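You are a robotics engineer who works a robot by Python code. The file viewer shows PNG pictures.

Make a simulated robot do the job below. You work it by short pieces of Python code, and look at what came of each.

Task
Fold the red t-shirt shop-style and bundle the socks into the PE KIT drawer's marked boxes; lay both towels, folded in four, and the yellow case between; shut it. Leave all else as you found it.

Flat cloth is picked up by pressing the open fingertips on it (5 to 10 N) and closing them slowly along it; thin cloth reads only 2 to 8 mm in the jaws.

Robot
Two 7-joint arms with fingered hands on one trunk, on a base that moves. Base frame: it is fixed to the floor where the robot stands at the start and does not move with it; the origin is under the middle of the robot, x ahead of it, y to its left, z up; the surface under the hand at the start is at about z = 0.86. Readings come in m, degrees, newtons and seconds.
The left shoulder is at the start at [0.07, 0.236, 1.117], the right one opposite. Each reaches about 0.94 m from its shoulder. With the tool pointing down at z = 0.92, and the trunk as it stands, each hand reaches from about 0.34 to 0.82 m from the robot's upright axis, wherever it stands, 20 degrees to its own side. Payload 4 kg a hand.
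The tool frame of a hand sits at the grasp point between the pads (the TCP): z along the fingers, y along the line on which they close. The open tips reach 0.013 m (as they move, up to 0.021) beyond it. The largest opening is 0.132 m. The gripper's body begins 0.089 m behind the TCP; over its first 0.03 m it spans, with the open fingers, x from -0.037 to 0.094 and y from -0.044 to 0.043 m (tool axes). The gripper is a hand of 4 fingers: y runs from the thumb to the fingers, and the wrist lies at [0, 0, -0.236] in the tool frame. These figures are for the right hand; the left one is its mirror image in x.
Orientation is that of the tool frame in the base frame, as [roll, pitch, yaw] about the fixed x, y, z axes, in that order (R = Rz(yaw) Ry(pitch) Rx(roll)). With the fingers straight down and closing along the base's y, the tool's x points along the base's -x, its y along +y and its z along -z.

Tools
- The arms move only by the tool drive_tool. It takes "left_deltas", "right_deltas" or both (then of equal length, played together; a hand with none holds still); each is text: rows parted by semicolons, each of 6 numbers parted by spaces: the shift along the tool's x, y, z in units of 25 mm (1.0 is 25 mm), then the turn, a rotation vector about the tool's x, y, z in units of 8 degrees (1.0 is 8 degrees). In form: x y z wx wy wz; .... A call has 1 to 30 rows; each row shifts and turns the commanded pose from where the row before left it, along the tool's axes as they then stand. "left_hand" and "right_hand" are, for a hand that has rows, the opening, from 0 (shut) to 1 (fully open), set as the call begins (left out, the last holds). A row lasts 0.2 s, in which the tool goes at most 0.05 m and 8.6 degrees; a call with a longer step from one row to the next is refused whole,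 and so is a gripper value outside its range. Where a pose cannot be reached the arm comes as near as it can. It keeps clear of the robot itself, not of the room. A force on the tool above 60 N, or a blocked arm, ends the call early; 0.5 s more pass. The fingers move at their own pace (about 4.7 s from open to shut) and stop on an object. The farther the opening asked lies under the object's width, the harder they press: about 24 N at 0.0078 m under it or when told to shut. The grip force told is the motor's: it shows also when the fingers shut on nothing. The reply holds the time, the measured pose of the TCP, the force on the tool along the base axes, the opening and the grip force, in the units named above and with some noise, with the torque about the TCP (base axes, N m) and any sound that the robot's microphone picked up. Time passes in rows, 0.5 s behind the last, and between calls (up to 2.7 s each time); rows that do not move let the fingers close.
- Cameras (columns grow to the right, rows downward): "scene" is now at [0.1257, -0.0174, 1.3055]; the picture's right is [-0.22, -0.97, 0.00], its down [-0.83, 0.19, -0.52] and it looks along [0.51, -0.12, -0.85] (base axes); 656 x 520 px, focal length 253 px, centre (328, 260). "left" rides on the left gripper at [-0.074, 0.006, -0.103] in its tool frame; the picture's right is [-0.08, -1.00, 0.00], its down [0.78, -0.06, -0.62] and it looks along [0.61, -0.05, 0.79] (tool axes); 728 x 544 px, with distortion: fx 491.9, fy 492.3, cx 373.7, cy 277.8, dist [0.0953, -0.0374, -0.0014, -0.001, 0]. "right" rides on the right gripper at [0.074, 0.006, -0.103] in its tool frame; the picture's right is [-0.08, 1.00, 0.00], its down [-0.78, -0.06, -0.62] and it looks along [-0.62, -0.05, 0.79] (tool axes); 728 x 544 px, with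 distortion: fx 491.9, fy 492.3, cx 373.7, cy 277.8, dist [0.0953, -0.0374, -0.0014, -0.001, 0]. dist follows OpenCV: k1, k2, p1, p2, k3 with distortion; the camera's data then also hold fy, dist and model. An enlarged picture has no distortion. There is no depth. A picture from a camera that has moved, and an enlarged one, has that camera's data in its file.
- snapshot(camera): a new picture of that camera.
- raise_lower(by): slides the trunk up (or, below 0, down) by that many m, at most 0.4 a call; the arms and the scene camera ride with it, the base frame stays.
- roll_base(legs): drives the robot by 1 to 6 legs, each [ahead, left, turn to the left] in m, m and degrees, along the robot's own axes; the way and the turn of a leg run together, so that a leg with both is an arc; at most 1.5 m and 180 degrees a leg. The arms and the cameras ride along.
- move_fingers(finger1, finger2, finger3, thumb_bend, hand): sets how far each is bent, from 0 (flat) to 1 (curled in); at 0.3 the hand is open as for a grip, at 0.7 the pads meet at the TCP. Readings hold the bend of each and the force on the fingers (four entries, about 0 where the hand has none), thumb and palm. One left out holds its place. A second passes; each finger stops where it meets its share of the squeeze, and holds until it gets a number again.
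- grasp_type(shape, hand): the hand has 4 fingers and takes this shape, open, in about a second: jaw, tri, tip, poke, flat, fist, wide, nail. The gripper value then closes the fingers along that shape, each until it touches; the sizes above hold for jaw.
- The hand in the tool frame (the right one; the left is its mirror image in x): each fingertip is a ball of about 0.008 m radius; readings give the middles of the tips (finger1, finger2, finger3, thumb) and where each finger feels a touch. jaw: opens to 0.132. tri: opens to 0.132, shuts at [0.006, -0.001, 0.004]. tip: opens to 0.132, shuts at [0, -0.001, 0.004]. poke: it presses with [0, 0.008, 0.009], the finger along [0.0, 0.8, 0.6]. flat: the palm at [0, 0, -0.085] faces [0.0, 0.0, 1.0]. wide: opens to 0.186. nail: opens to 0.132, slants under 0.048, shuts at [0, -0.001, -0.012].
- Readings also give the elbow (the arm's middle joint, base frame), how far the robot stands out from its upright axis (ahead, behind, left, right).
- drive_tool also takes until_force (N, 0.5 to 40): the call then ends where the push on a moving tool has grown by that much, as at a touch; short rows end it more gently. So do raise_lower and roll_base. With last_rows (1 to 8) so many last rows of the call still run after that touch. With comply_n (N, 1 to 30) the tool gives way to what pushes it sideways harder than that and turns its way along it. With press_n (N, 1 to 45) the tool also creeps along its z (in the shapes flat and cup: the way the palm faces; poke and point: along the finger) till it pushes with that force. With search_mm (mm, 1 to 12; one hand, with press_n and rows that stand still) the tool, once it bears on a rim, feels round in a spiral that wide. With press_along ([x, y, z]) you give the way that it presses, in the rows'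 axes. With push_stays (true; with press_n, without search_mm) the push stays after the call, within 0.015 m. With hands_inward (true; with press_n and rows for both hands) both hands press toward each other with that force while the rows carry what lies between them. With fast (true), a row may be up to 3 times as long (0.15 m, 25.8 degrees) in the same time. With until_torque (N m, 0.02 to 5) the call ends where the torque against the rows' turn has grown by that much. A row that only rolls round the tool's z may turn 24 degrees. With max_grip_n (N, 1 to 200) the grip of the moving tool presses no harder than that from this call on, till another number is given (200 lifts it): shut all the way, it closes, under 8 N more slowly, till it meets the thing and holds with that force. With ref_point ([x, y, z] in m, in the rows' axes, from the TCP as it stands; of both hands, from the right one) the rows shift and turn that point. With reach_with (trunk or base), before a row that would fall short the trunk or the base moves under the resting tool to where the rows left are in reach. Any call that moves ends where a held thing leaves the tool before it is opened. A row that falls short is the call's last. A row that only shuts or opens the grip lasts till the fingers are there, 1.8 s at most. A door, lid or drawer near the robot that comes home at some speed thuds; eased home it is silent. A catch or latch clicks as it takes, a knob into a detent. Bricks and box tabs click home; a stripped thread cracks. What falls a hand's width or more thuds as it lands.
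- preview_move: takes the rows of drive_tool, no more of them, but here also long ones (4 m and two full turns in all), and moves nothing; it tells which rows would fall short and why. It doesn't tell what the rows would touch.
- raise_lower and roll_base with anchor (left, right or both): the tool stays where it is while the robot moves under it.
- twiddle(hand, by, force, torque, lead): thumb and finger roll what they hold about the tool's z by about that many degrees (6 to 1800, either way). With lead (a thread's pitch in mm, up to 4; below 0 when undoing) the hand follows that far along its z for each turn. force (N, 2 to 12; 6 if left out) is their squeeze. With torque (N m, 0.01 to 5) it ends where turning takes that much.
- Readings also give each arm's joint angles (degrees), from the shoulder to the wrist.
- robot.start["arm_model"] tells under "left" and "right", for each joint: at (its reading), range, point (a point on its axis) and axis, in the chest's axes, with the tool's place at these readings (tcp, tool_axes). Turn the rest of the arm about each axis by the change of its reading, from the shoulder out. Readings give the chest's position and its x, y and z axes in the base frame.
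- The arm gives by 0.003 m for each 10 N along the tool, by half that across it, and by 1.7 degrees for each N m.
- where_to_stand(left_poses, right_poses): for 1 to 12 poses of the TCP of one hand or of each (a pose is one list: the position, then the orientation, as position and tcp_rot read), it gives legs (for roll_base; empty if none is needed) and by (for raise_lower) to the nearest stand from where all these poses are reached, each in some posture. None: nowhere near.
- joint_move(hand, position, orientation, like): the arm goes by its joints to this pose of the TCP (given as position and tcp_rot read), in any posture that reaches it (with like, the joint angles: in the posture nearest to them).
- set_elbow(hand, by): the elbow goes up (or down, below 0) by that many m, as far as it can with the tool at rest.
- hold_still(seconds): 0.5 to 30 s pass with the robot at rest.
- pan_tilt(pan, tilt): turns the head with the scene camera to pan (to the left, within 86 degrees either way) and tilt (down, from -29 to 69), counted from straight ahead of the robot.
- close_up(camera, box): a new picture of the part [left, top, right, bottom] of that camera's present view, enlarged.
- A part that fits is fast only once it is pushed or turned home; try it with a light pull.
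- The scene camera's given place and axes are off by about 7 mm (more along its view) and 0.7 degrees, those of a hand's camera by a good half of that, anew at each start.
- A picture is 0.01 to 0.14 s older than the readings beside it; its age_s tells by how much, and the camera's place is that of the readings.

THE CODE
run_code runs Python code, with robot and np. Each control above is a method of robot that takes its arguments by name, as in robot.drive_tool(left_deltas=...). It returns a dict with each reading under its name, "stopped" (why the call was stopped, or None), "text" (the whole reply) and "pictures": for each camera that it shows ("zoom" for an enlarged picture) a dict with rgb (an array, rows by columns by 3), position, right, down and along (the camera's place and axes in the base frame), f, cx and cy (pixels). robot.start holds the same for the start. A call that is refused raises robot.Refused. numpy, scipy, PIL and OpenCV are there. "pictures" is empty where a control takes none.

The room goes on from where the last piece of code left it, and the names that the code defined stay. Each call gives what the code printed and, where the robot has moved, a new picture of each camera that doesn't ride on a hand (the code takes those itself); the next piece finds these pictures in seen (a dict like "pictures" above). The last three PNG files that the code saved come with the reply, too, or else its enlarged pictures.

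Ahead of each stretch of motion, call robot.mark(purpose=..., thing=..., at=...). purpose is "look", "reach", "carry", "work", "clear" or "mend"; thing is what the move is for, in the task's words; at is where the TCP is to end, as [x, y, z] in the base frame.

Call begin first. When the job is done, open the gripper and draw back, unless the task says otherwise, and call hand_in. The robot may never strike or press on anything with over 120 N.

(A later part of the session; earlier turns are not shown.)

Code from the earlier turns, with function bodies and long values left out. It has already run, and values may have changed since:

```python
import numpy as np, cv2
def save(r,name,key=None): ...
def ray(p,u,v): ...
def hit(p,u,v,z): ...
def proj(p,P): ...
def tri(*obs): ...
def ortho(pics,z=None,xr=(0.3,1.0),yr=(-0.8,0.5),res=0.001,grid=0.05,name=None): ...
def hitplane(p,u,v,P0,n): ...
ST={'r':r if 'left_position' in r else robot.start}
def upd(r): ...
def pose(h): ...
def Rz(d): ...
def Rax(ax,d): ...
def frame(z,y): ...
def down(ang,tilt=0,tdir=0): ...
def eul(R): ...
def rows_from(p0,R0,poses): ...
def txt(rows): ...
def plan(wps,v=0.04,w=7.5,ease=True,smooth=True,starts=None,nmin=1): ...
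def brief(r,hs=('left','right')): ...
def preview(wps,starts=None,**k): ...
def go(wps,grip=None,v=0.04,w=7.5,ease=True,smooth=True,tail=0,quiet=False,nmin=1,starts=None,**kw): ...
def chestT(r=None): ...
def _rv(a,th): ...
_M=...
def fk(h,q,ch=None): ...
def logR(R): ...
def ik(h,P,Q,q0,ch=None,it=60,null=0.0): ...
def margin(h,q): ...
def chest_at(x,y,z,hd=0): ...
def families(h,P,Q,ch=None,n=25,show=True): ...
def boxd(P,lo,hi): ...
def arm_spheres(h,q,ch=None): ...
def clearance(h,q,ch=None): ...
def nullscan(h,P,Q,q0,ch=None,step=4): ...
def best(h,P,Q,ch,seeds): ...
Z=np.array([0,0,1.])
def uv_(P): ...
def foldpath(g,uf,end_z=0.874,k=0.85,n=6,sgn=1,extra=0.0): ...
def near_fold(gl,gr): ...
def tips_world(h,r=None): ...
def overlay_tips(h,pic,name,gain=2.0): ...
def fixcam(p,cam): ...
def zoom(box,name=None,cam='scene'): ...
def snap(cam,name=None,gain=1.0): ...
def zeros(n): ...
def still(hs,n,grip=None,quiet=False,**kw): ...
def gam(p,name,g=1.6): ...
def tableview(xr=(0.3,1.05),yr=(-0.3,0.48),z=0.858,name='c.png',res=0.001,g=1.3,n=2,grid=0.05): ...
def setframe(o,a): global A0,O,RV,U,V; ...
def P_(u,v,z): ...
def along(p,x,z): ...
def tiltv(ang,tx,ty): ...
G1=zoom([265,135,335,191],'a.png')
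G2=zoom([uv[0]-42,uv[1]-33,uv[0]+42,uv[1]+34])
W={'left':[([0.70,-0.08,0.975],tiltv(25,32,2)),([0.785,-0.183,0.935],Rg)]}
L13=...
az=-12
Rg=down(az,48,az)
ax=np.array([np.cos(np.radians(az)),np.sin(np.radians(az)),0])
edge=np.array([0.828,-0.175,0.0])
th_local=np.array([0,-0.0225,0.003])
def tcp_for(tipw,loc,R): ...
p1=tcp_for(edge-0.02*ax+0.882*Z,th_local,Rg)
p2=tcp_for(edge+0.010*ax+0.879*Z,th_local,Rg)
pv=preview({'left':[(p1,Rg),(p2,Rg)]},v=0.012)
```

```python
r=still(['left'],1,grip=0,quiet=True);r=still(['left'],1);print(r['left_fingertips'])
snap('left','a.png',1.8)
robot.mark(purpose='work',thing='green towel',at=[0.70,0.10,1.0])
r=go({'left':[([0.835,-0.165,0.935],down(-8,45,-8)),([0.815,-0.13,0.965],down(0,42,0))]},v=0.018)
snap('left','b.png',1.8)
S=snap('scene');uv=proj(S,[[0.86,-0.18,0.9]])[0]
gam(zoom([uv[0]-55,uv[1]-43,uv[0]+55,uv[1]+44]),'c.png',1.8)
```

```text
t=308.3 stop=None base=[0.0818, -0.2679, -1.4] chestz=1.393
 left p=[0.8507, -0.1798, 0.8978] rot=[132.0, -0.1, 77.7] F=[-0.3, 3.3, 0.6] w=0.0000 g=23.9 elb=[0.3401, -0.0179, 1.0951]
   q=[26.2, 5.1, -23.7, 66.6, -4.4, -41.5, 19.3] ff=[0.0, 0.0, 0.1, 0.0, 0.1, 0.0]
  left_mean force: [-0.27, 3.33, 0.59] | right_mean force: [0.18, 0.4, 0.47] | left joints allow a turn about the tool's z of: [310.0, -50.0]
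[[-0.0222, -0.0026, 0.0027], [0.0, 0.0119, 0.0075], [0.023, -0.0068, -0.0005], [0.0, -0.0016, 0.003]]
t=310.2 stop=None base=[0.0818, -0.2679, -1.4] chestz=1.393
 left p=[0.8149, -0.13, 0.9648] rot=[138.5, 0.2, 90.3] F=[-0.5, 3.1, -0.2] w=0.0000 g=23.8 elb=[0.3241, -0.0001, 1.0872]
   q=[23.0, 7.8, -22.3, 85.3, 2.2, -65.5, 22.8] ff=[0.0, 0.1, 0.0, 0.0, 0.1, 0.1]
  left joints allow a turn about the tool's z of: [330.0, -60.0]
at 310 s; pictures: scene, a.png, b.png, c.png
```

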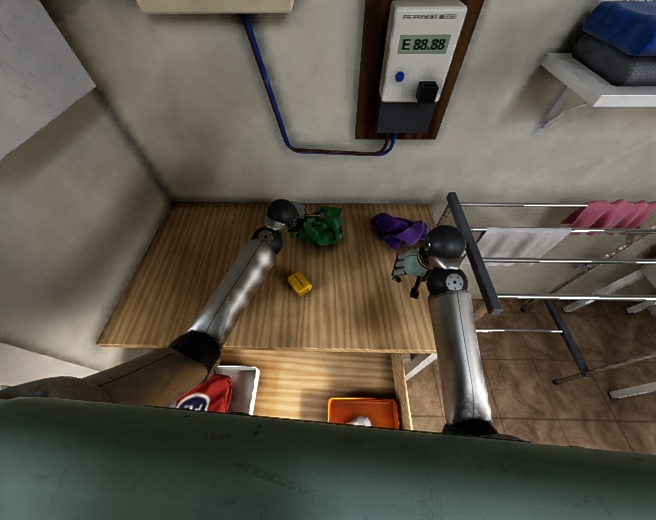

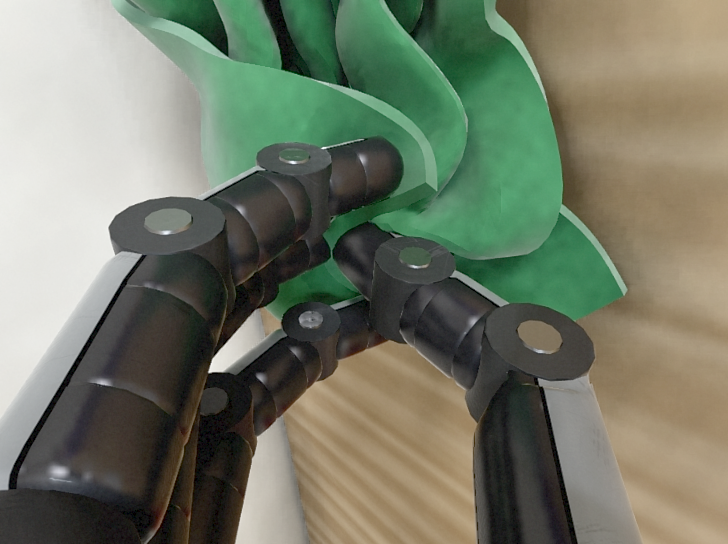

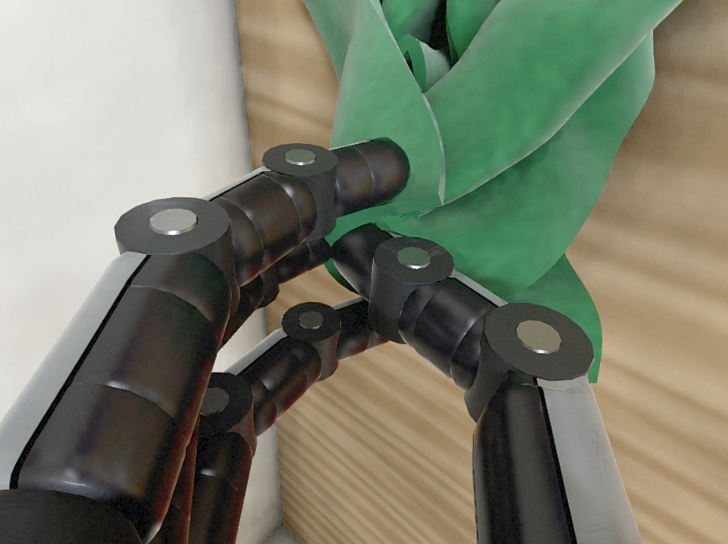

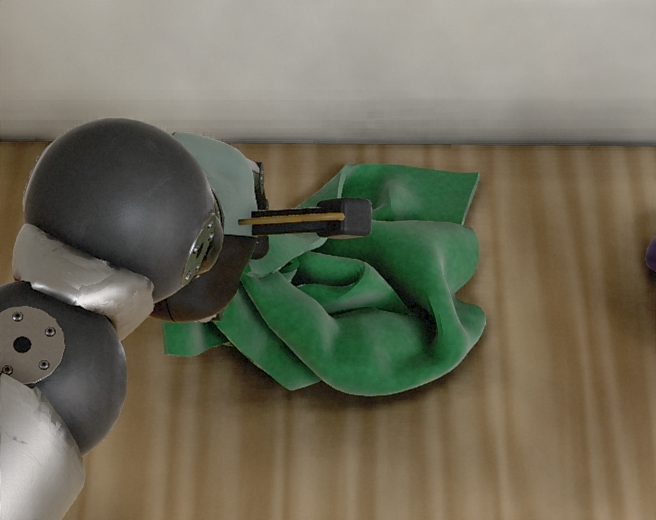

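```python
WP=[([0.78,-0.06,1.05],down(0,45,0)),([0.73,0.04,1.14],down(0,50,0)),([0.70,0.08,1.19],down(0,55,0))]
pv=preview({'left':WP},v=0.03)
if 'every row' in pv['text']:
    r=go({'left':WP},v=0.03)
    snap('left','b.png',1.8)
    S=snap('scene');uv=proj(S,[pose('left')[0]-0.17*Z])[0]
    gam(zoom([uv[0]-90,uv[1]-70,uv[0]+90,uv[1]+72]),'c.png',1.8)
```

```text
13 rows: every row is in reach
left fingertips at the last pose, as now bent (base frame): [[0.7, 0.057, 1.185], [0.712, 0.08, 1.196], [0.696, 0.103, 1.184], [0.701, 0.08, 1.186]]
t=314.6 stop=None base=[0.0818, -0.2679, -1.4] chestz=1.393
 left p=[0.7009, 0.0806, 1.1888] rot=[125.1, -0.1, 89.7] F=[-0.7, 3.5, -0.5] w=0.0000 g=23.6 elb=[0.2519, 0.2842, 1.2801]
   q=[24.0, 67.7, -13.7, 125.7, -60.7, -42.6, 111.2] ff=[0.1, 0.0, 0.0, 0.1, 0.0, 0.0]
  left joints allow a turn about the tool's z of: [280.0, -70.0]
at 315 s; pictures: scene, b.png, c.png
```

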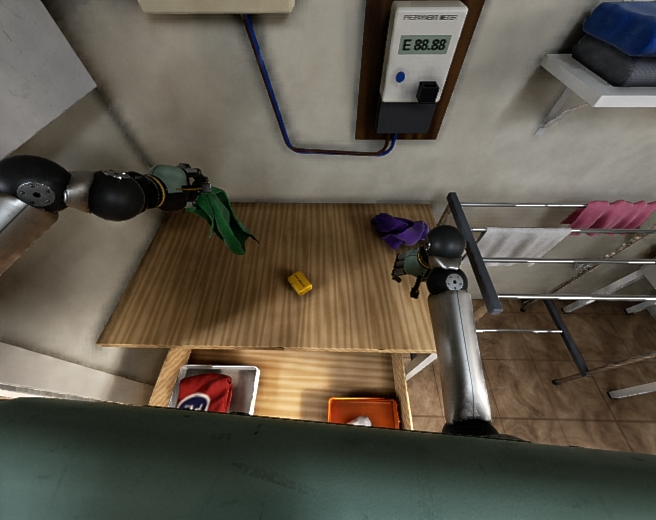

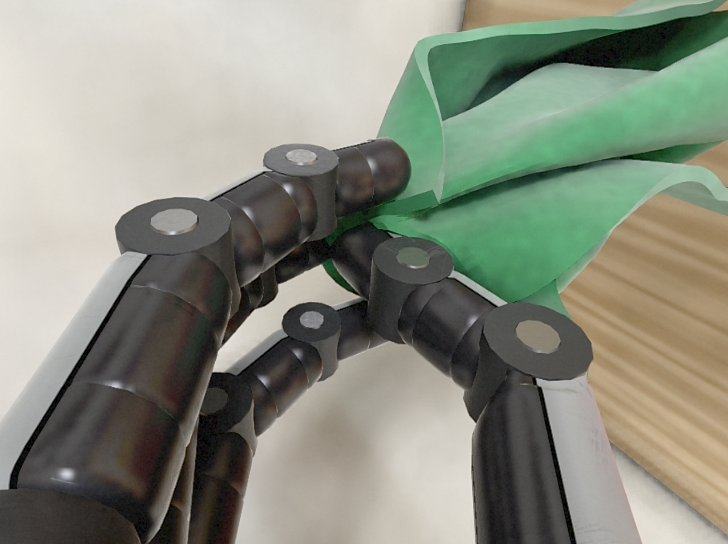

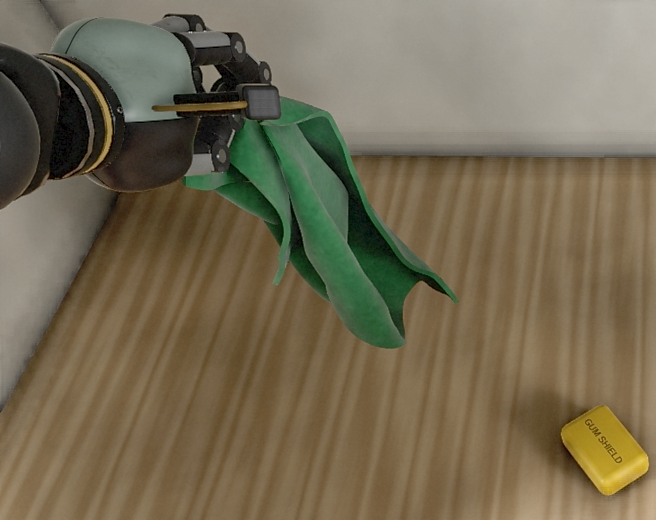

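```python
def simpath(h,q0,poses,ch=None,null=0.0,pw=5,Wt=None):
    rg=_M[h]['rg'];q=np.array(q0,float);mid=rg.mean(1);half=(rg[:,1]-rg[:,0])/2;ch=ch or chestT();out=[]
    for P,Q in poses:
        for k in range(4):
            p,R,pts,axs=fk(h,q,ch);e=np.r_[np.array(P)-p,0.3*logR(Q@R.T)]
            J=np.vstack([np.cross(axs,p-pts).T,0.3*axs.T]);w=np.ones(7) if Wt is None else np.array(Wt,float)
            Ji=(J*w).T@np.linalg.inv((J*w)@J.T+1e-5*np.eye(6));u=(q-mid)/half
            dq=Ji@e*(0.5 if k<3 else 1)+(np.eye(7)-Ji@J)@(-null*np.sign(u)*np.abs(u)**pw)
            q=np.clip(q+np.degrees(dq),rg[:,0],rg[:,1])
        out.append(q.copy())
    return out
q0=[23.0,7.8,-22.3,85.3,2.2,-65.5,22.8];p0,R0_,_,_=fk('left',q0)
P,_=plan({'left':WP},v=0.03,starts={'left':(p0,R0_)})
print('true',ST['r']['left_joint angles'])
for null,pw in ((0,1),(0.02,1),(0.05,1),(0.1,1),(0.05,3),(0.15,3),(0.1,5),(0.3,5)):
    print(null,pw,np.round(simpath('left',q0,P['left'],null=null,pw=pw)[-1]))
pl,Rl=pose('left')
for q in nullscan('left',pl,Rl,ST['r']['left_joint angles'],step=8):print(np.round(q),np.round(fk('left',q)[2][3],2),round(margin('left',q)))
```

```text
true [24.0, 67.7, -13.7, 125.7, -60.7, -42.6, 111.2]
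0 1 [ 32. -23.  46. 127. -29. -92. -23.]
0.02 1 [ 31. -23.  44. 127. -24. -92. -25.]
0.05 1 [ 29. -23.  41. 127. -18. -92. -28.]
0.1 1 [ 27. -23.  38. 127. -10. -91. -32.]
0.05 3 [ 32. -23.  47. 127. -29. -92. -22.]
0.15 3 [ 32. -23.  46. 127. -28. -92. -23.]
0.1 5 [ 32. -23.  46. 127. -28. -92. -23.]
0.3 5 [ 31. -23.  45. 127. -25. -92. -25.]
[ 128.   77. -136.  126.  -35.  -36.  123.] [0.26 0.3  1.44] 11
[ 118.   79. -124.  126.  -38.  -37.  122.] [0.26 0.3  1.42] 18
[ 107.   80. -112.  126.  -40.  -37.  121.] [0.26 0.3  1.41] 18
[  97.   80. -100.  126.  -42.  -37.  120.] [0.26 0.31 1.4 ] 18
[ 86.  81. -88. 126. -43. -38. 119.] [0.26 0.31 1.39] 18
[ 75.  80. -77. 126. -45. -38. 118.] [0.25 0.31 1.38] 18
[ 65.  80. -65. 126. -46. -39. 118.] [0.25 0.31 1.37] 18
[ 54.  79. -53. 126. -48. -39. 117.] [0.25 0.3  1.35] 18
[ 44.  77. -41. 126. -51. -40. 115.] [0.25 0.3  1.34] 18
[ 35.  74. -29. 125. -54. -41. 114.] [0.25 0.3  1.32] 19
[ 27.  69. -18. 125. -59. -42. 112.] [0.25 0.29 1.29] 19
[ 22.  62.  -8. 125. -66. -45. 109.] [0.26 0.27 1.25] 18
[ 20.  53.   0. 124. -74. -48. 105.] [0.27 0.24 1.21] 10
[ 20.  43.   8. 123. -83. -51. 102.] [0.28 0.21 1.17] 1
at 315 s; pictures: none, as the robot has not moved
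```

```python
def side(az,pitch,roll=0,hand='right'):
    "fingers point to azimuth az, pitched down by pitch; closing axis level, camera on top"
    a=np.radians(az);p=np.radians(pitch);z=np.array([np.cos(a)*np.cos(p),np.sin(a)*np.cos(p),-np.sin(p)])
    y=np.array([np.sin(a),-np.cos(a),0])*(1 if hand=='right' else -1)
    return Rax(z,roll)@frame(z,y)
W={'left':[([0.63,-0.13,1.225],down(-20,55,-20))],'right':[([0.57,-0.37,0.99],side(55,25))]}
pv=preview(W,v=0.03)
if 'every row' in pv['text']:
    robot.mark(purpose='reach',thing='green towel',at=[0.65,-0.2,0.95])
    r=go(W,v=0.03,grip={'right':0.5},tail=3)
    R10=snap('right','a.png',1.8);L14=snap('left','b.png',1.8)
    S=snap('scene');uv=proj(S,[pose('left')[0]-0.17*Z])[0]
    Z10=zoom([uv[0]-80,uv[1]-62,uv[0]+80,uv[1]+64]);gam(Z10,'c.png',1.8)
```

```text
18 rows: right hand would fall short: row 9, 10, 11, 12, 13, 14, 15, 16, 17, 18 (row 9: the arm would meet the robot's body; short by 0.007 m and 7.0 degrees; another posture of the arm reaches the last pose; with reach_with the robot looks for a place from which the rows are in reach)
left fingertips at the last pose, as now bent (base frame): [[0.621, -0.152, 1.221], [0.641, -0.135, 1.232], [0.632, -0.108, 1.219], [0.63, -0.131, 1.222]]
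right fingertips at the last pose, as now bent (base frame): [[0.602, -0.377, 1.009], [0.597, -0.385, 0.988], [0.591, -0.393, 0.967], [0.546, -0.351, 0.989]]
at 318 s; pictures: scene
```

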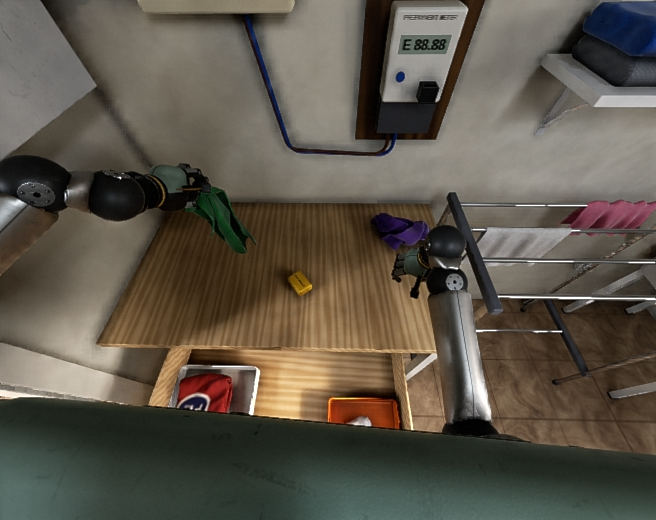

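```python
def pvq(W,**k):
    import io,contextlib
    with contextlib.redirect_stdout(io.StringIO()):r=preview(W,**k)
    return r['text'].split('\n')[0][:230]
for P,az,pi in [([0.64,-0.33,0.99],55,25),([0.64,-0.33,0.99],35,25),([0.62,-0.33,1.0],55,40),([0.66,-0.30,0.98],45,15),([0.62,-0.30,0.99],70,30)]:
    R=side(az,pi);b=best('right',P,R,chestT(),[ST['r']['right_joint angles'],[10,20,-40,100,30,-40,0]])
    print(P,az,pi,None if b is None else (np.round(b[0]),np.round(b[2],2)),pvq({'right':[(P,R),(np.array(P)+0.08*R[:,2],R)]},v=0.03))
```

```text
[0.64, -0.33, 0.99] 55 25 (array([  5.,  24., -13., 103., -51., -15., 117.]), array([ 0.21, -0.64,  1.08])) right hand would fall short: row 8, 9, 10, 11, 12, 13, 14, 15, 16, 17, 18, 19, 20 (row 8: the arm would meet the robot's body; short by 0.006 m and 5.0 degrees; another posture of the arm reaches the last pose; with reach_with the
[0.64, -0.33, 0.99] 35 25 (array([ -7.,  13., -12., 113., -30., -31., 108.]), array([ 0.14, -0.57,  1.05])) right hand would fall short: row 12, 13, 14, 15, 16, 17, 18, 19, 20, 21, 22, 23 (row 12: the arm would meet the robot's body; short by 0.005 m and 4.0 degrees; another posture of the arm reaches the last pose; with reach_with the 
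[0.62, -0.33, 1.0] 55 40 (array([ 15.,  31., -23., 110., -60., -29., 138.]), array([ 0.25, -0.67,  1.11])) right hand would fall short: row 10, 11, 12, 13, 14, 15, 16, 17, 18, 19 (row 10: the arm would meet the robot's body; short by 0.004 m and 3.0 degrees; another posture of the arm reaches the last pose; with reach_with the robot lo
[0.66, -0.3, 0.98] 45 15 (array([ -2.,  14., -13.,  99., -35., -11., 104.]), array([ 0.17, -0.58,  1.05])) right hand would fall short: row 8, 9, 10, 11, 12, 13, 14, 15, 16, 17, 18, 19, 20, 21, 22 (row 8: the arm would meet the robot's body; short by 0.003 m and 3.0 degrees; another posture of the arm reaches the last pose; with reach_
[0.62, -0.3, 0.99] 70 30 (array([ 20.,  33., -31.,  98., -55.,  -6., 124.]), array([ 0.28, -0.68,  1.12])) right hand would fall short: row 6, 7, 8, 9, 10, 11, 12, 13, 14, 15, 16, 19 (row 6: the arm would meet the robot's body; short by 0.005 m and 4.0 degrees; another posture of the arm reaches the last pose; with reach_with the robot
at 318 s; pictures: scene
```

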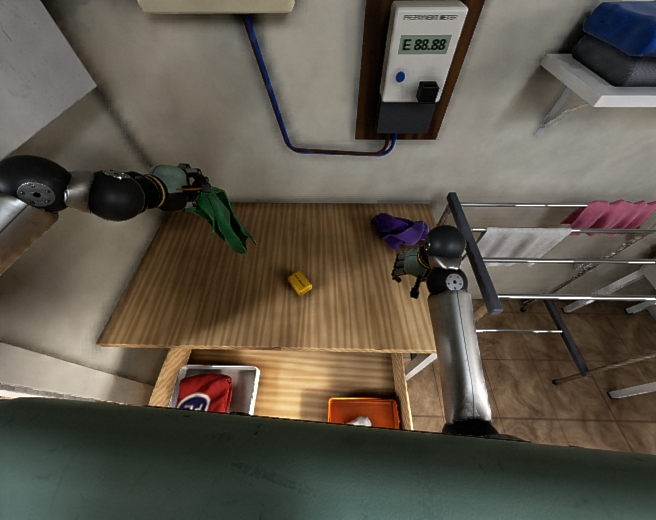

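```python
def jmove(h,P,R,seed,null=0.3):
    q,e,pts=ik(h,P,R,seed,null=null)
    r=upd(robot.joint_move(hand=h,position=[float(x) for x in P],orientation=eul(R).tolist(),like=q.tolist()));brief(r,[h]);return r
robot.mark(purpose='work',thing='green towel',at=[0.66,-0.14,1.235])
W={'left':[([0.66,-0.14,1.235],down(-20,55,-20))]}
print(pvq(W));r=go(W,v=0.03)
robot.mark(purpose='reach',thing='green towel',at=[0.68,-0.2,0.96])
r=jmove('right',[0.61,-0.35,1.0],side(55,20),[5,24,-13,103,-51,-15,117])
R10=snap('right','a.png',1.8);L14=snap('left','b.png',1.8)
S=snap('scene');uv=proj(S,[pose('left')[0]-0.17*Z])[0]
Z10=zoom([uv[0]-80,uv[1]-62,uv[0]+80,uv[1]+64]);gam(Z10,'c.png',1.8)
```

```text
every row is in reach
t=319.8 stop=None base=[0.0818, -0.2679, -1.4] chestz=1.394
 left p=[0.6594, -0.1403, 1.2351] rot=[124.5, -0.2, 70.4] F=[-0.2, 3.6, -0.1] w=0.0000 g=24.0 elb=[0.3929, 0.2241, 1.348]
   q=[74.7, 53.2, -61.5, 135.7, -75.4, -42.3, 139.3] ff=[0.0, 0.1, 0.0, 0.0, 0.0, 0.0]
  left joints allow a turn about the tool's z of: [310.0, -30.0]
t=324.2 stop=None base=[0.0818, -0.2679, -1.4] chestz=1.394
 right p=[0.6097, -0.3494, 1.0001] rot=[-179.0, -69.9, 54.0] F=[0.8, 0.3, 0.4] w=0.0442 g=0.0 elb=[0.166, -0.6589, 1.0819]
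   q=[-2.3, 27.4, -9.9, 108.1, -48.2, -7.9, 116.8] ff=[0.0, 0.0, 0.0, 0.0, 0.0, 0.1]
at 324 s; pictures: scene, a.png, b.png, c.png
```

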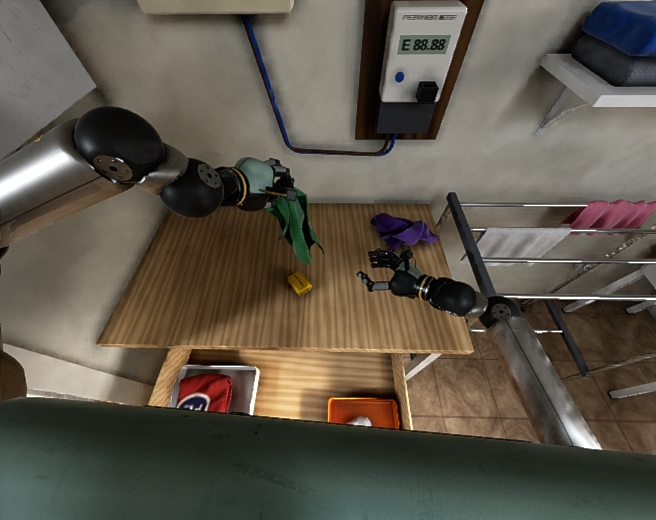

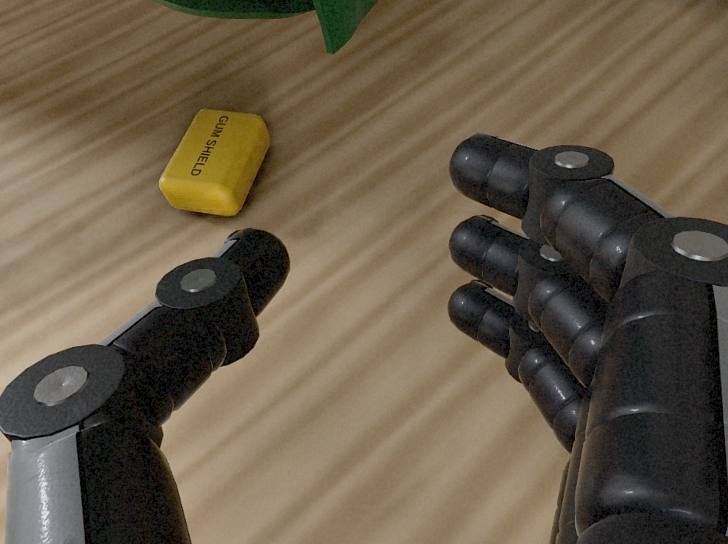

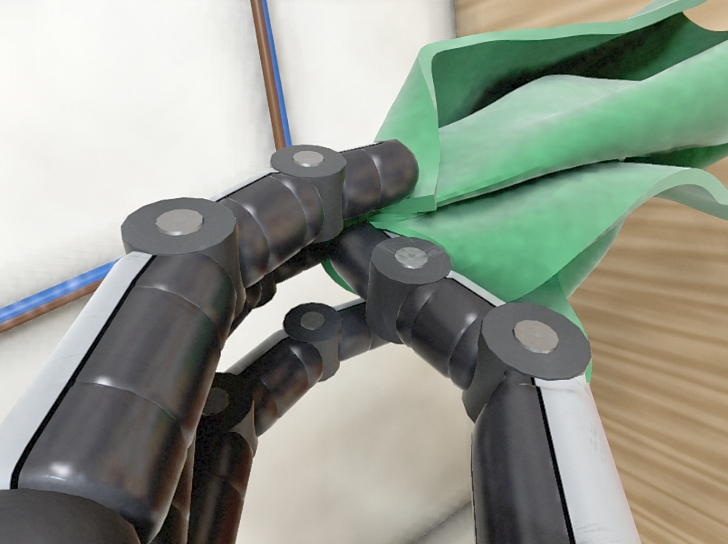

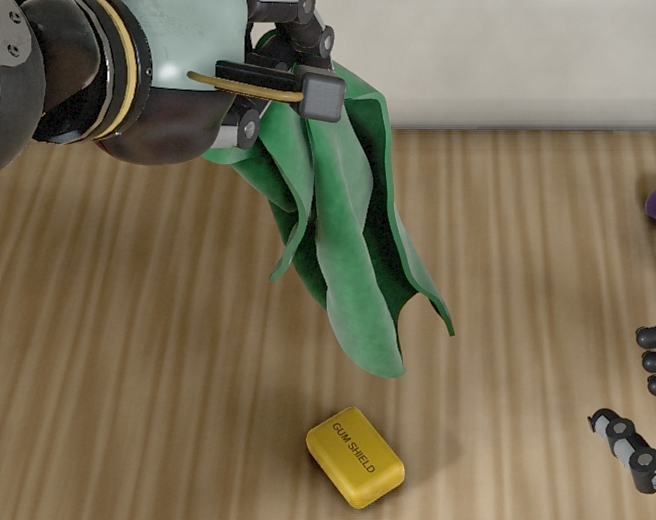

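```python
Q,res=tri((R10,331,53),(Z10,453,335));print(Q,res)
print(clearance('left',ST['r']['left_joint angles']))
Zq=zoom([220,0,460,130],cam='right');gam(Zq,'a.png',2.2)
uv=proj(S,[Q])[0];Zs=zoom([uv[0]-28,uv[1]-28,uv[0]+22,uv[1]+14]);gam(Zs,'b.png',2.0)
def epi(p,u,v,q,zs):
    return [(z,np.round(hit(p,u,v,z),3),np.round(proj(q,[hit(p,u,v,z)])[0])) for z in zs]
for uv_a in [(441,305),(418,292),(400,318),(402,374)]:
    print(uv_a,epi(Z10,*uv_a,R10,[0.95,0.97,0.99,1.01]))
```

```text
[ 0.6788 -0.2181  0.9606] [0.0008, 0.0008]
(np.float64(0.033928779085275654), 'cab')
(441, 305) [(0.95, array([ 0.714, -0.206,  0.95 ]), array([375.,  33.])), (0.97, array([ 0.698, -0.208,  0.97 ]), array([348.,   8.])), (0.99, array([ 0.683, -0.209,  0.99 ]), array([315., -23.])), (1.01, array([ 0.667, -0.211,  1.01 ]), array([275., -60.]))]
(418, 292) [(0.95, array([ 0.726, -0.187,  0.95 ]), array([372.,   8.])), (0.97, array([ 0.71 , -0.189,  0.97 ]), array([346., -18.])), (0.99, array([ 0.694, -0.191,  0.99 ]), array([314., -48.])), (1.01, array([ 0.678, -0.194,  1.01 ]), array([275., -86.]))]
(400, 318) [(0.95, array([ 0.699, -0.175,  0.95 ]), array([320.,  19.])), (0.97, array([ 0.684, -0.178,  0.97 ]), array([291.,  -6.])), (0.99, array([ 0.669, -0.181,  0.99 ]), array([255., -37.])), (1.01, array([ 0.654, -0.183,  1.01 ]), array([211., -74.]))]
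(402, 374) [(0.95, array([ 0.647, -0.182,  0.95 ]), array([243.,  67.])), (0.97, array([ 0.634, -0.185,  0.97 ]), array([207.,  43.])), (0.99, array([ 0.62 , -0.187,  0.99 ]), array([162.,  13.])), (1.01, array([ 0.607, -0.19 ,  1.01 ]), array([107., -23.]))]
at 324 s; pictures: a.png, b.png
```

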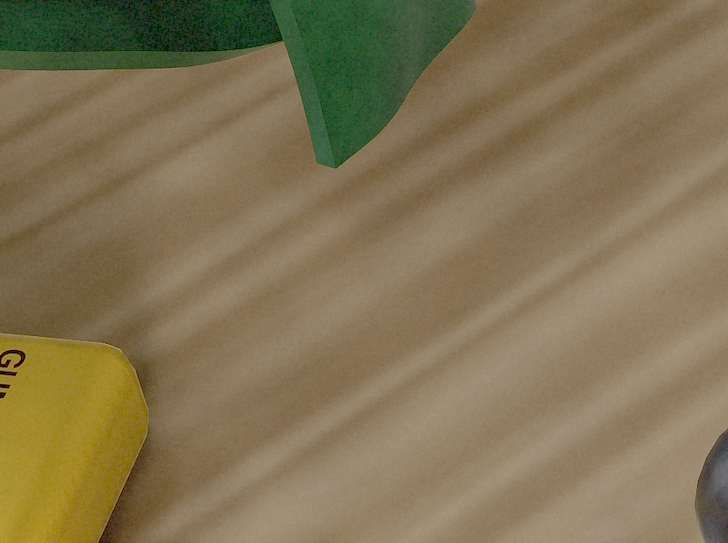

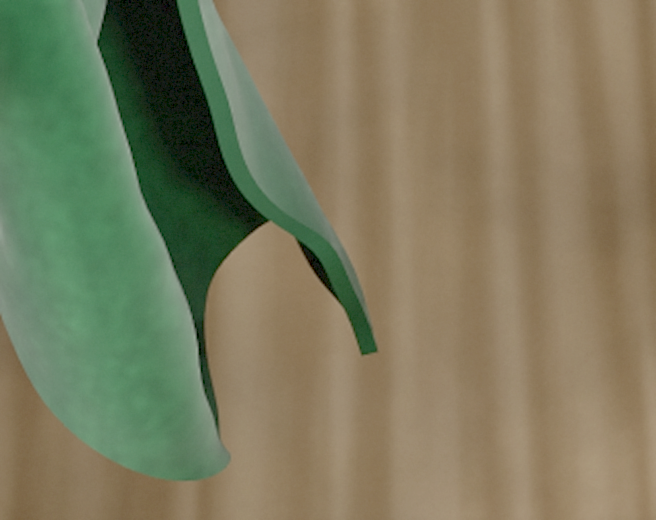

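```python
Rq=side(30,15);T=np.array([0.701,-0.210,0.979])
W={'right':[(T-0.06*Rq[:,2],Rq)]}
print(pvq({'right':W['right']+[(T,Rq)]},v=0.02))
r=go(W,grip={'right':0.22},v=0.02,w=5)
R11=snap('right','a.png',2.0)
S=snap('scene');uv=proj(S,[Q])[0];Zs=zoom([uv[0]-40,uv[1]-32,uv[0]+40,uv[1]+32]);gam(Zs,'b.png',2.0)
print(proj(R11,[Q,T]))
```

```text
every row is in reach
t=326.9 stop=None base=[0.0818, -0.2679, -1.4] chestz=1.394
 right p=[0.6511, -0.2391, 0.9941] rot=[178.8, -75.2, 31.5] F=[0.8, 0.7, 0.4] w=0.0281 g=0.0 elb=[0.1199, -0.4958, 1.047]
   q=[-9.7, 0.8, -22.7, 105.7, -8.5, -21.4, 87.6] ff=[0.0, 0.0, 0.0, 0.0, 0.0, 0.0]
  right joints allow a turn about the tool's z of: [40.0, -330.0]
[[362.952  248.2586]
 [369.9018 162.9246]]
at 327 s; pictures: scene, a.png, b.png
```

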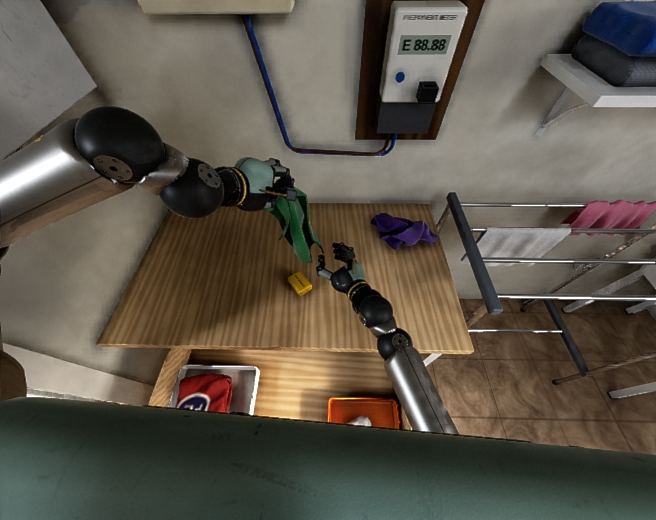

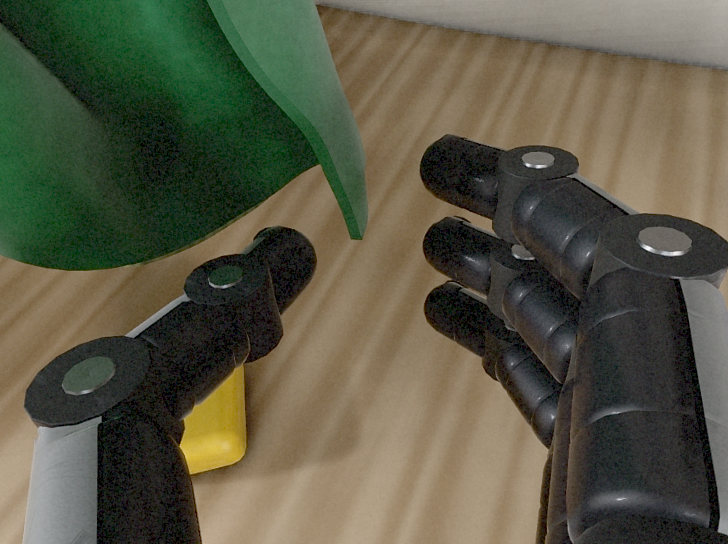

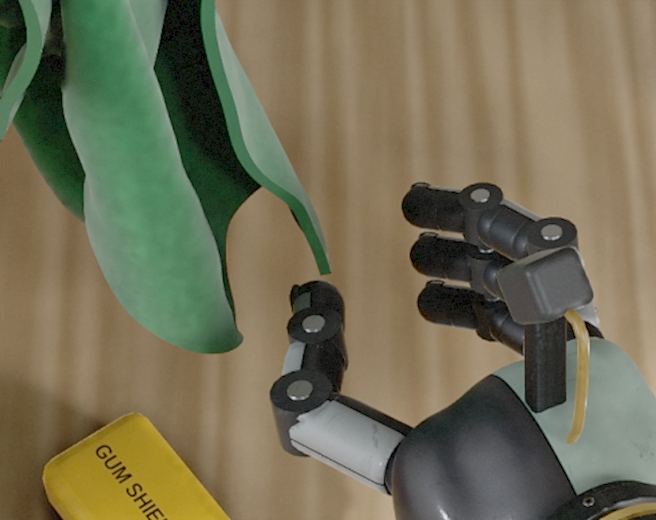

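```python
Q2,res=tri((R11,357,239),(Zs,325,273));print(Q2,res,tri((R11,357,239),(R10,331,53)))
K,res=tri((R11,308,128),(Zs,293,196));print('side edge kink',K,res)
Q2=(Q2+tri((R11,357,239),(R10,331,53))[0])/2
up=(K-Q2)/np.linalg.norm(K-Q2);print(up,np.linalg.norm(K-Q2))
fw=Rq[:,2]-up*(up@Rq[:,2]);fw/=np.linalg.norm(fw)
T=Q2+0.019*up+0.019*fw;print(T,fw)
T=T-0.004*Rq[:,2]
r=go({'right':[(T-0.03*Rq[:,2],Rq),(T,Rq)]},v=0.012)
snap('right','a.png',2.0)
r=still(['right'],1,grip=0,quiet=True);r=still(['right'],1);print(r['right_fingertips'])
snap('right','b.png',2.0)
```

```text
[ 0.679  -0.2147  0.9606] [0.0022, 0.0022] (array([ 0.6831, -0.2124,  0.9573]), [0.0008, 0.0008])
side edge kink [ 0.678  -0.2042  1.006 ] [0.0011, 0.0011]
[-0.0628  0.1947  0.9789] 0.04805795980895924
[ 0.6958 -0.1997  0.9765] [ 0.8423  0.5364 -0.0527]
t=331.1 stop=None base=[0.0818, -0.2679, -1.4] chestz=1.394
 right p=[0.6927, -0.2018, 0.9782] rot=[178.7, -75.1, 31.2] F=[0.8, 0.6, 0.3] w=0.0281 g=0.1 elb=[0.1629, -0.463, 1.048]
   q=[-2.8, -4.5, -24.2, 94.3, -5.8, -18.9, 84.6] ff=[0.0, 0.0, 0.0, 0.1, 0.0, 0.1]
  right joints allow a turn about the tool's z of: [10.0, -350.0]
t=334.5 stop=None base=[0.0818, -0.2679, -1.4] chestz=1.394
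 right p=[0.6931, -0.2018, 0.9778] rot=[178.8, -75.1, 31.1] F=[0.5, 0.9, 1.9] w=0.0000 g=24.0 elb=[0.1641, -0.4629, 1.0479]
   q=[-2.7, -4.5, -24.1, 94.2, -5.8, -18.9, 84.6] ff=[0.1, 0.0, 0.1, 0.0, 0.0, 0.0]
  left_mean force: [-0.13, 3.49, -1.86] | right_mean force: [0.55, 0.94, 1.89] | right joints allow a turn about the tool's z of: [10.0, -350.0]
[[0.0228, -0.0058, 0.0012], [0.0, 0.0137, 0.0083], [-0.0226, -0.0084, 0.0003], [0.0001, -0.0026, 0.0019]]
at 335 s; pictures: scene, a.png, b.png
```

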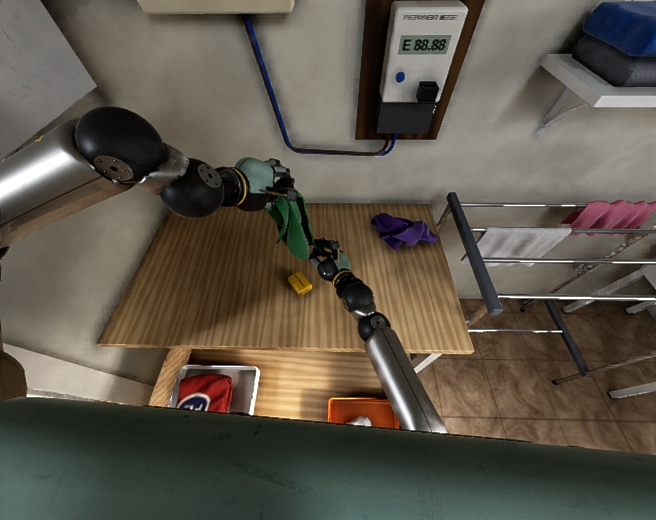

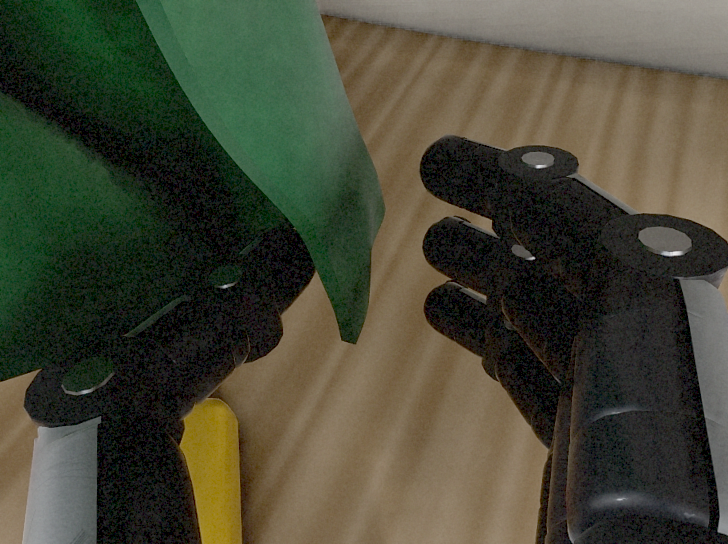

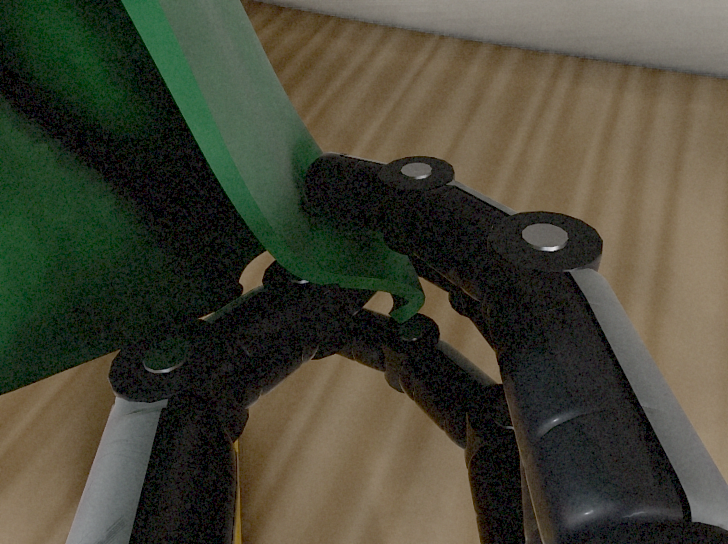

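```python
def simcheck(W,**k):
    P,S_=plan(W,**k)
    for h in W:
        qs=simpath(h,ST['r'][h+'_joint angles'],P[h],null=0.05,pw=5)
        cl=min((clearance(h,q) for q in qs),key=lambda c:c[0])
        print(h,'end q',np.round(qs[-1]),'elbow',np.round(fk(h,qs[-1])[2][3],2),'min margin %.0f'%min(margin(h,q) for q in qs),'clear %.3f %s'%cl)
    if len(W)==2:
        d=[np.linalg.norm(a[0]-b[0]) for a,b in zip(P['left'],P['right'])];print('hand gap',np.round([d[0],max(d),min(d),d[-1]],3))
    print(pvq(W,**k))
W={'right':[([0.70,-0.29,1.07],Rax(side(25,25)[:,2],-45)@side(25,25)),([0.70,-0.33,1.20],down(15,62,15)),([0.70,-0.29,1.33],down(15,66,15)),([0.70,-0.22,1.40],down(15,70,15))],
   'left':[([0.665,-0.115,1.225],down(-20,55,-20)),([0.67,-0.095,1.20],down(-20,55,-20)),([0.675,-0.115,1.175],down(-20,58,-20)),([0.68,-0.17,1.155],down(-20,60,-20))]}
print(W['right'][0][1])
simcheck(W,v=0.03)
```

```text
[[-0.028   0.5697  0.8214]
 [ 0.7672 -0.5146  0.383 ]
 [ 0.6409  0.6409 -0.4226]]
right end q [ 46.  -9. -27. 118. -35. -96.  51.] elbow [ 0.42 -0.44  1.18] min margin 11 clear 0.194 rack
left end q [ 60.  54. -72. 129. -35. -55. 104.] elbow [0.37 0.23 1.29] min margin 9 clear 0.033 cab
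hand gap [0.264 0.264 0.231 0.251]
every row is in reach
at 336 s; pictures: scene
```

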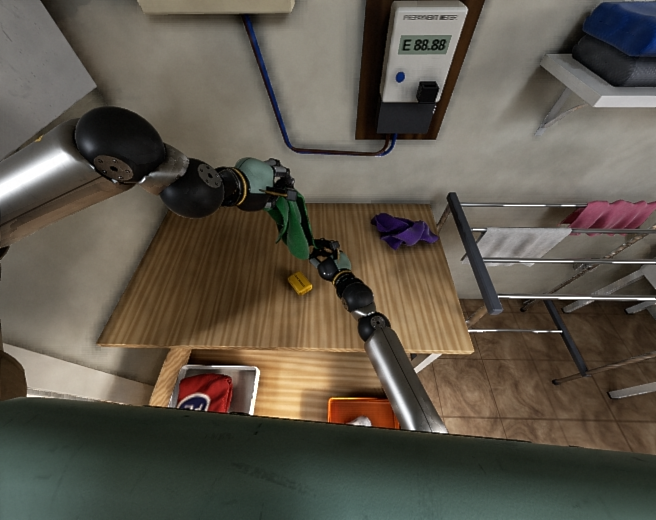

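```python
W={'right':[([0.70,-0.30,1.07],Rax(side(25,25)[:,2],-45)@side(25,25)),([0.70,-0.36,1.20],down(15,62,15)),([0.70,-0.32,1.33],down(15,66,15)),([0.70,-0.25,1.40],down(15,70,15))],
   'left':[([0.66,-0.135,1.225],down(-20,55,-20)),([0.665,-0.125,1.20],down(-20,55,-20)),([0.67,-0.145,1.175],down(-20,58,-20)),([0.675,-0.19,1.16],down(-20,60,-20))]}
t=pvq(W,v=0.03);print(t)
if 'every row' in t:
    robot.mark(purpose='work',thing='green towel',at=[0.70,-0.25,1.40])
    r=go(W,v=0.03)
    print(clearance('left',r['left_joint angles']))
    snap('left','a.png',1.8);snap('right','b.png',1.8)
    S=snap('scene');uv=proj(S,[[0.69,-0.22,1.17]])[0]
    gam(zoom([uv[0]-125,max(0,uv[1]-100),uv[0]+125,uv[1]+100]),'c.png',1.8)
```

```text
every row is in reach
t=342.4 stop=None base=[0.0818, -0.2679, -1.4] chestz=1.393
 right p=[0.7016, -0.2513, 1.3988] rot=[110.3, -0.1, 104.6] F=[0.5, 0.9, -2.0] w=0.0000 g=24.2 elb=[0.4383, -0.6079, 1.561]
   q=[120.3, 21.5, -92.5, 118.5, -73.9, -40.4, 171.0] ff=[0.0, 0.0, 0.0, 0.1, 0.0, 0.0]
 left p=[0.6744, -0.19, 1.1617] rot=[120.1, 0.4, 69.9] F=[-0.2, 3.7, 2.6] w=0.0000 g=24.3 elb=[0.385, 0.21, 1.283]
   q=[60.5, 50.1, -69.1, 130.5, -42.9, -58.5, 110.7] ff=[0.0, 0.0, 0.0, 0.1, 0.1, 0.0]
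  left joints allow a turn about the tool's z of: [320.0, -150.0] | right joints allow a turn about the tool's z of: [0.0, -360.0]
(np.float64(0.06360218144002415), 'cab')
at 343 s; pictures: scene, a.png, b.png, c.png
```

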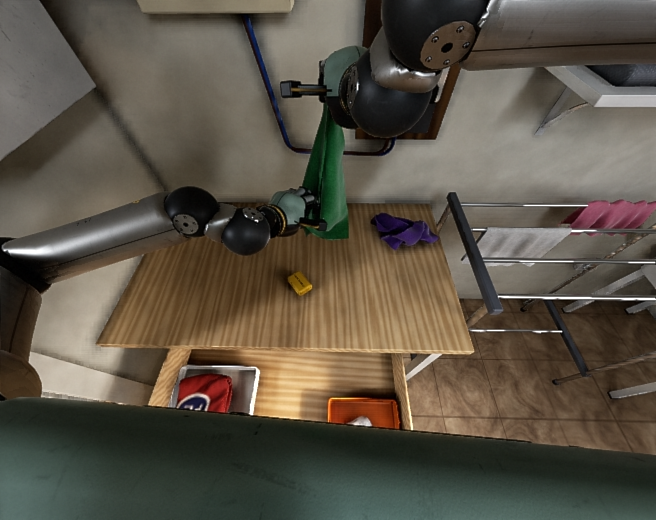

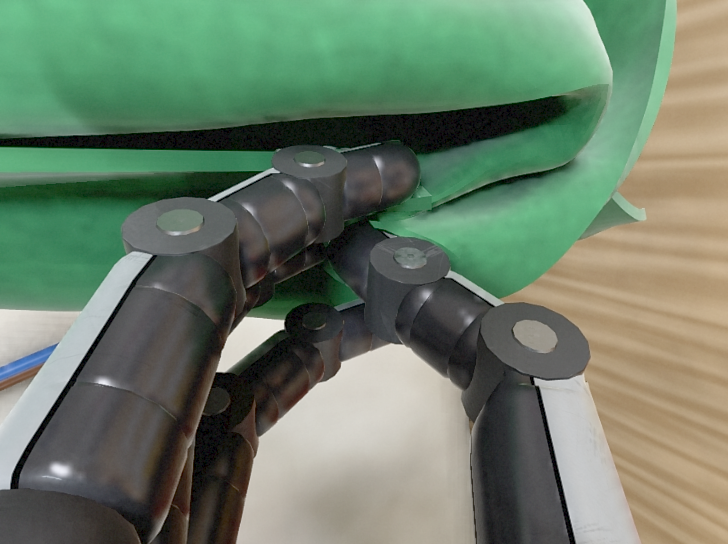

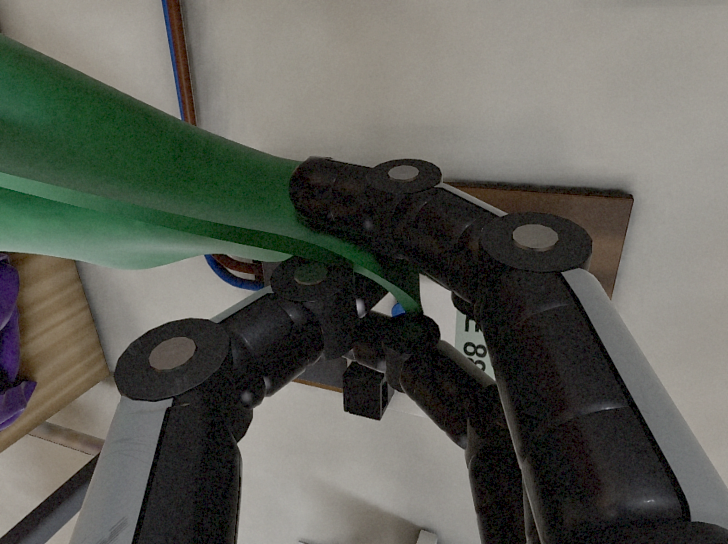

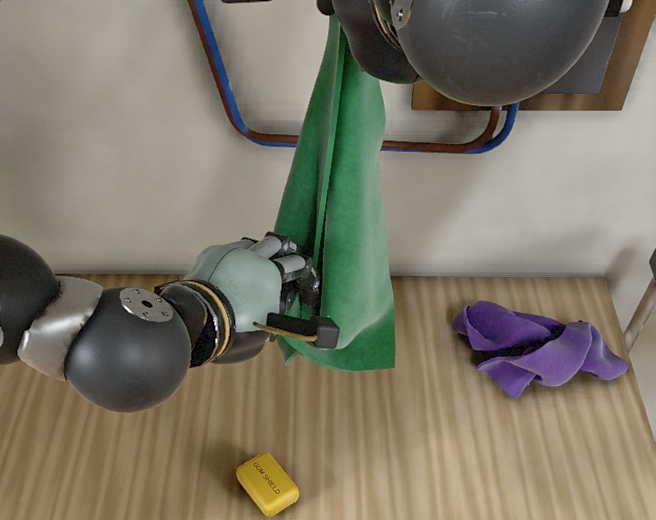

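```python
r=still(['left'],6,grip=0.4)
L15=snap('left','a.png',1.8);snap('right','b.png',1.8)
S=snap('scene');uv=proj(S,[[0.69,-0.22,1.12]])[0]
Z15=zoom([uv[0]-80,uv[1]-64,uv[0]+80,uv[1]+63]);gam(Z15,'c.png',1.8)
```

```text
t=348.3 stop=None base=[0.0818, -0.2679, -1.4] chestz=1.393
 left p=[0.6745, -0.1919, 1.1608] rot=[120.2, 0.3, 69.9] F=[-0.2, 4.2, 0.9] w=0.0523 g=0.0 elb=[0.3861, 0.209, 1.282]
   q=[60.5, 49.8, -69.2, 130.4, -42.9, -58.7, 110.6] ff=[0.0, 0.1, 0.0, 0.0, 0.1, 0.1]
  left_mean force: [-0.36, 3.91, 0.82] | right_mean force: [0.85, 0.73, -0.47] | left joints allow a turn about the tool's z of: [320.0, -150.0]
at 349 s; pictures: scene, a.png, b.png, c.png
```

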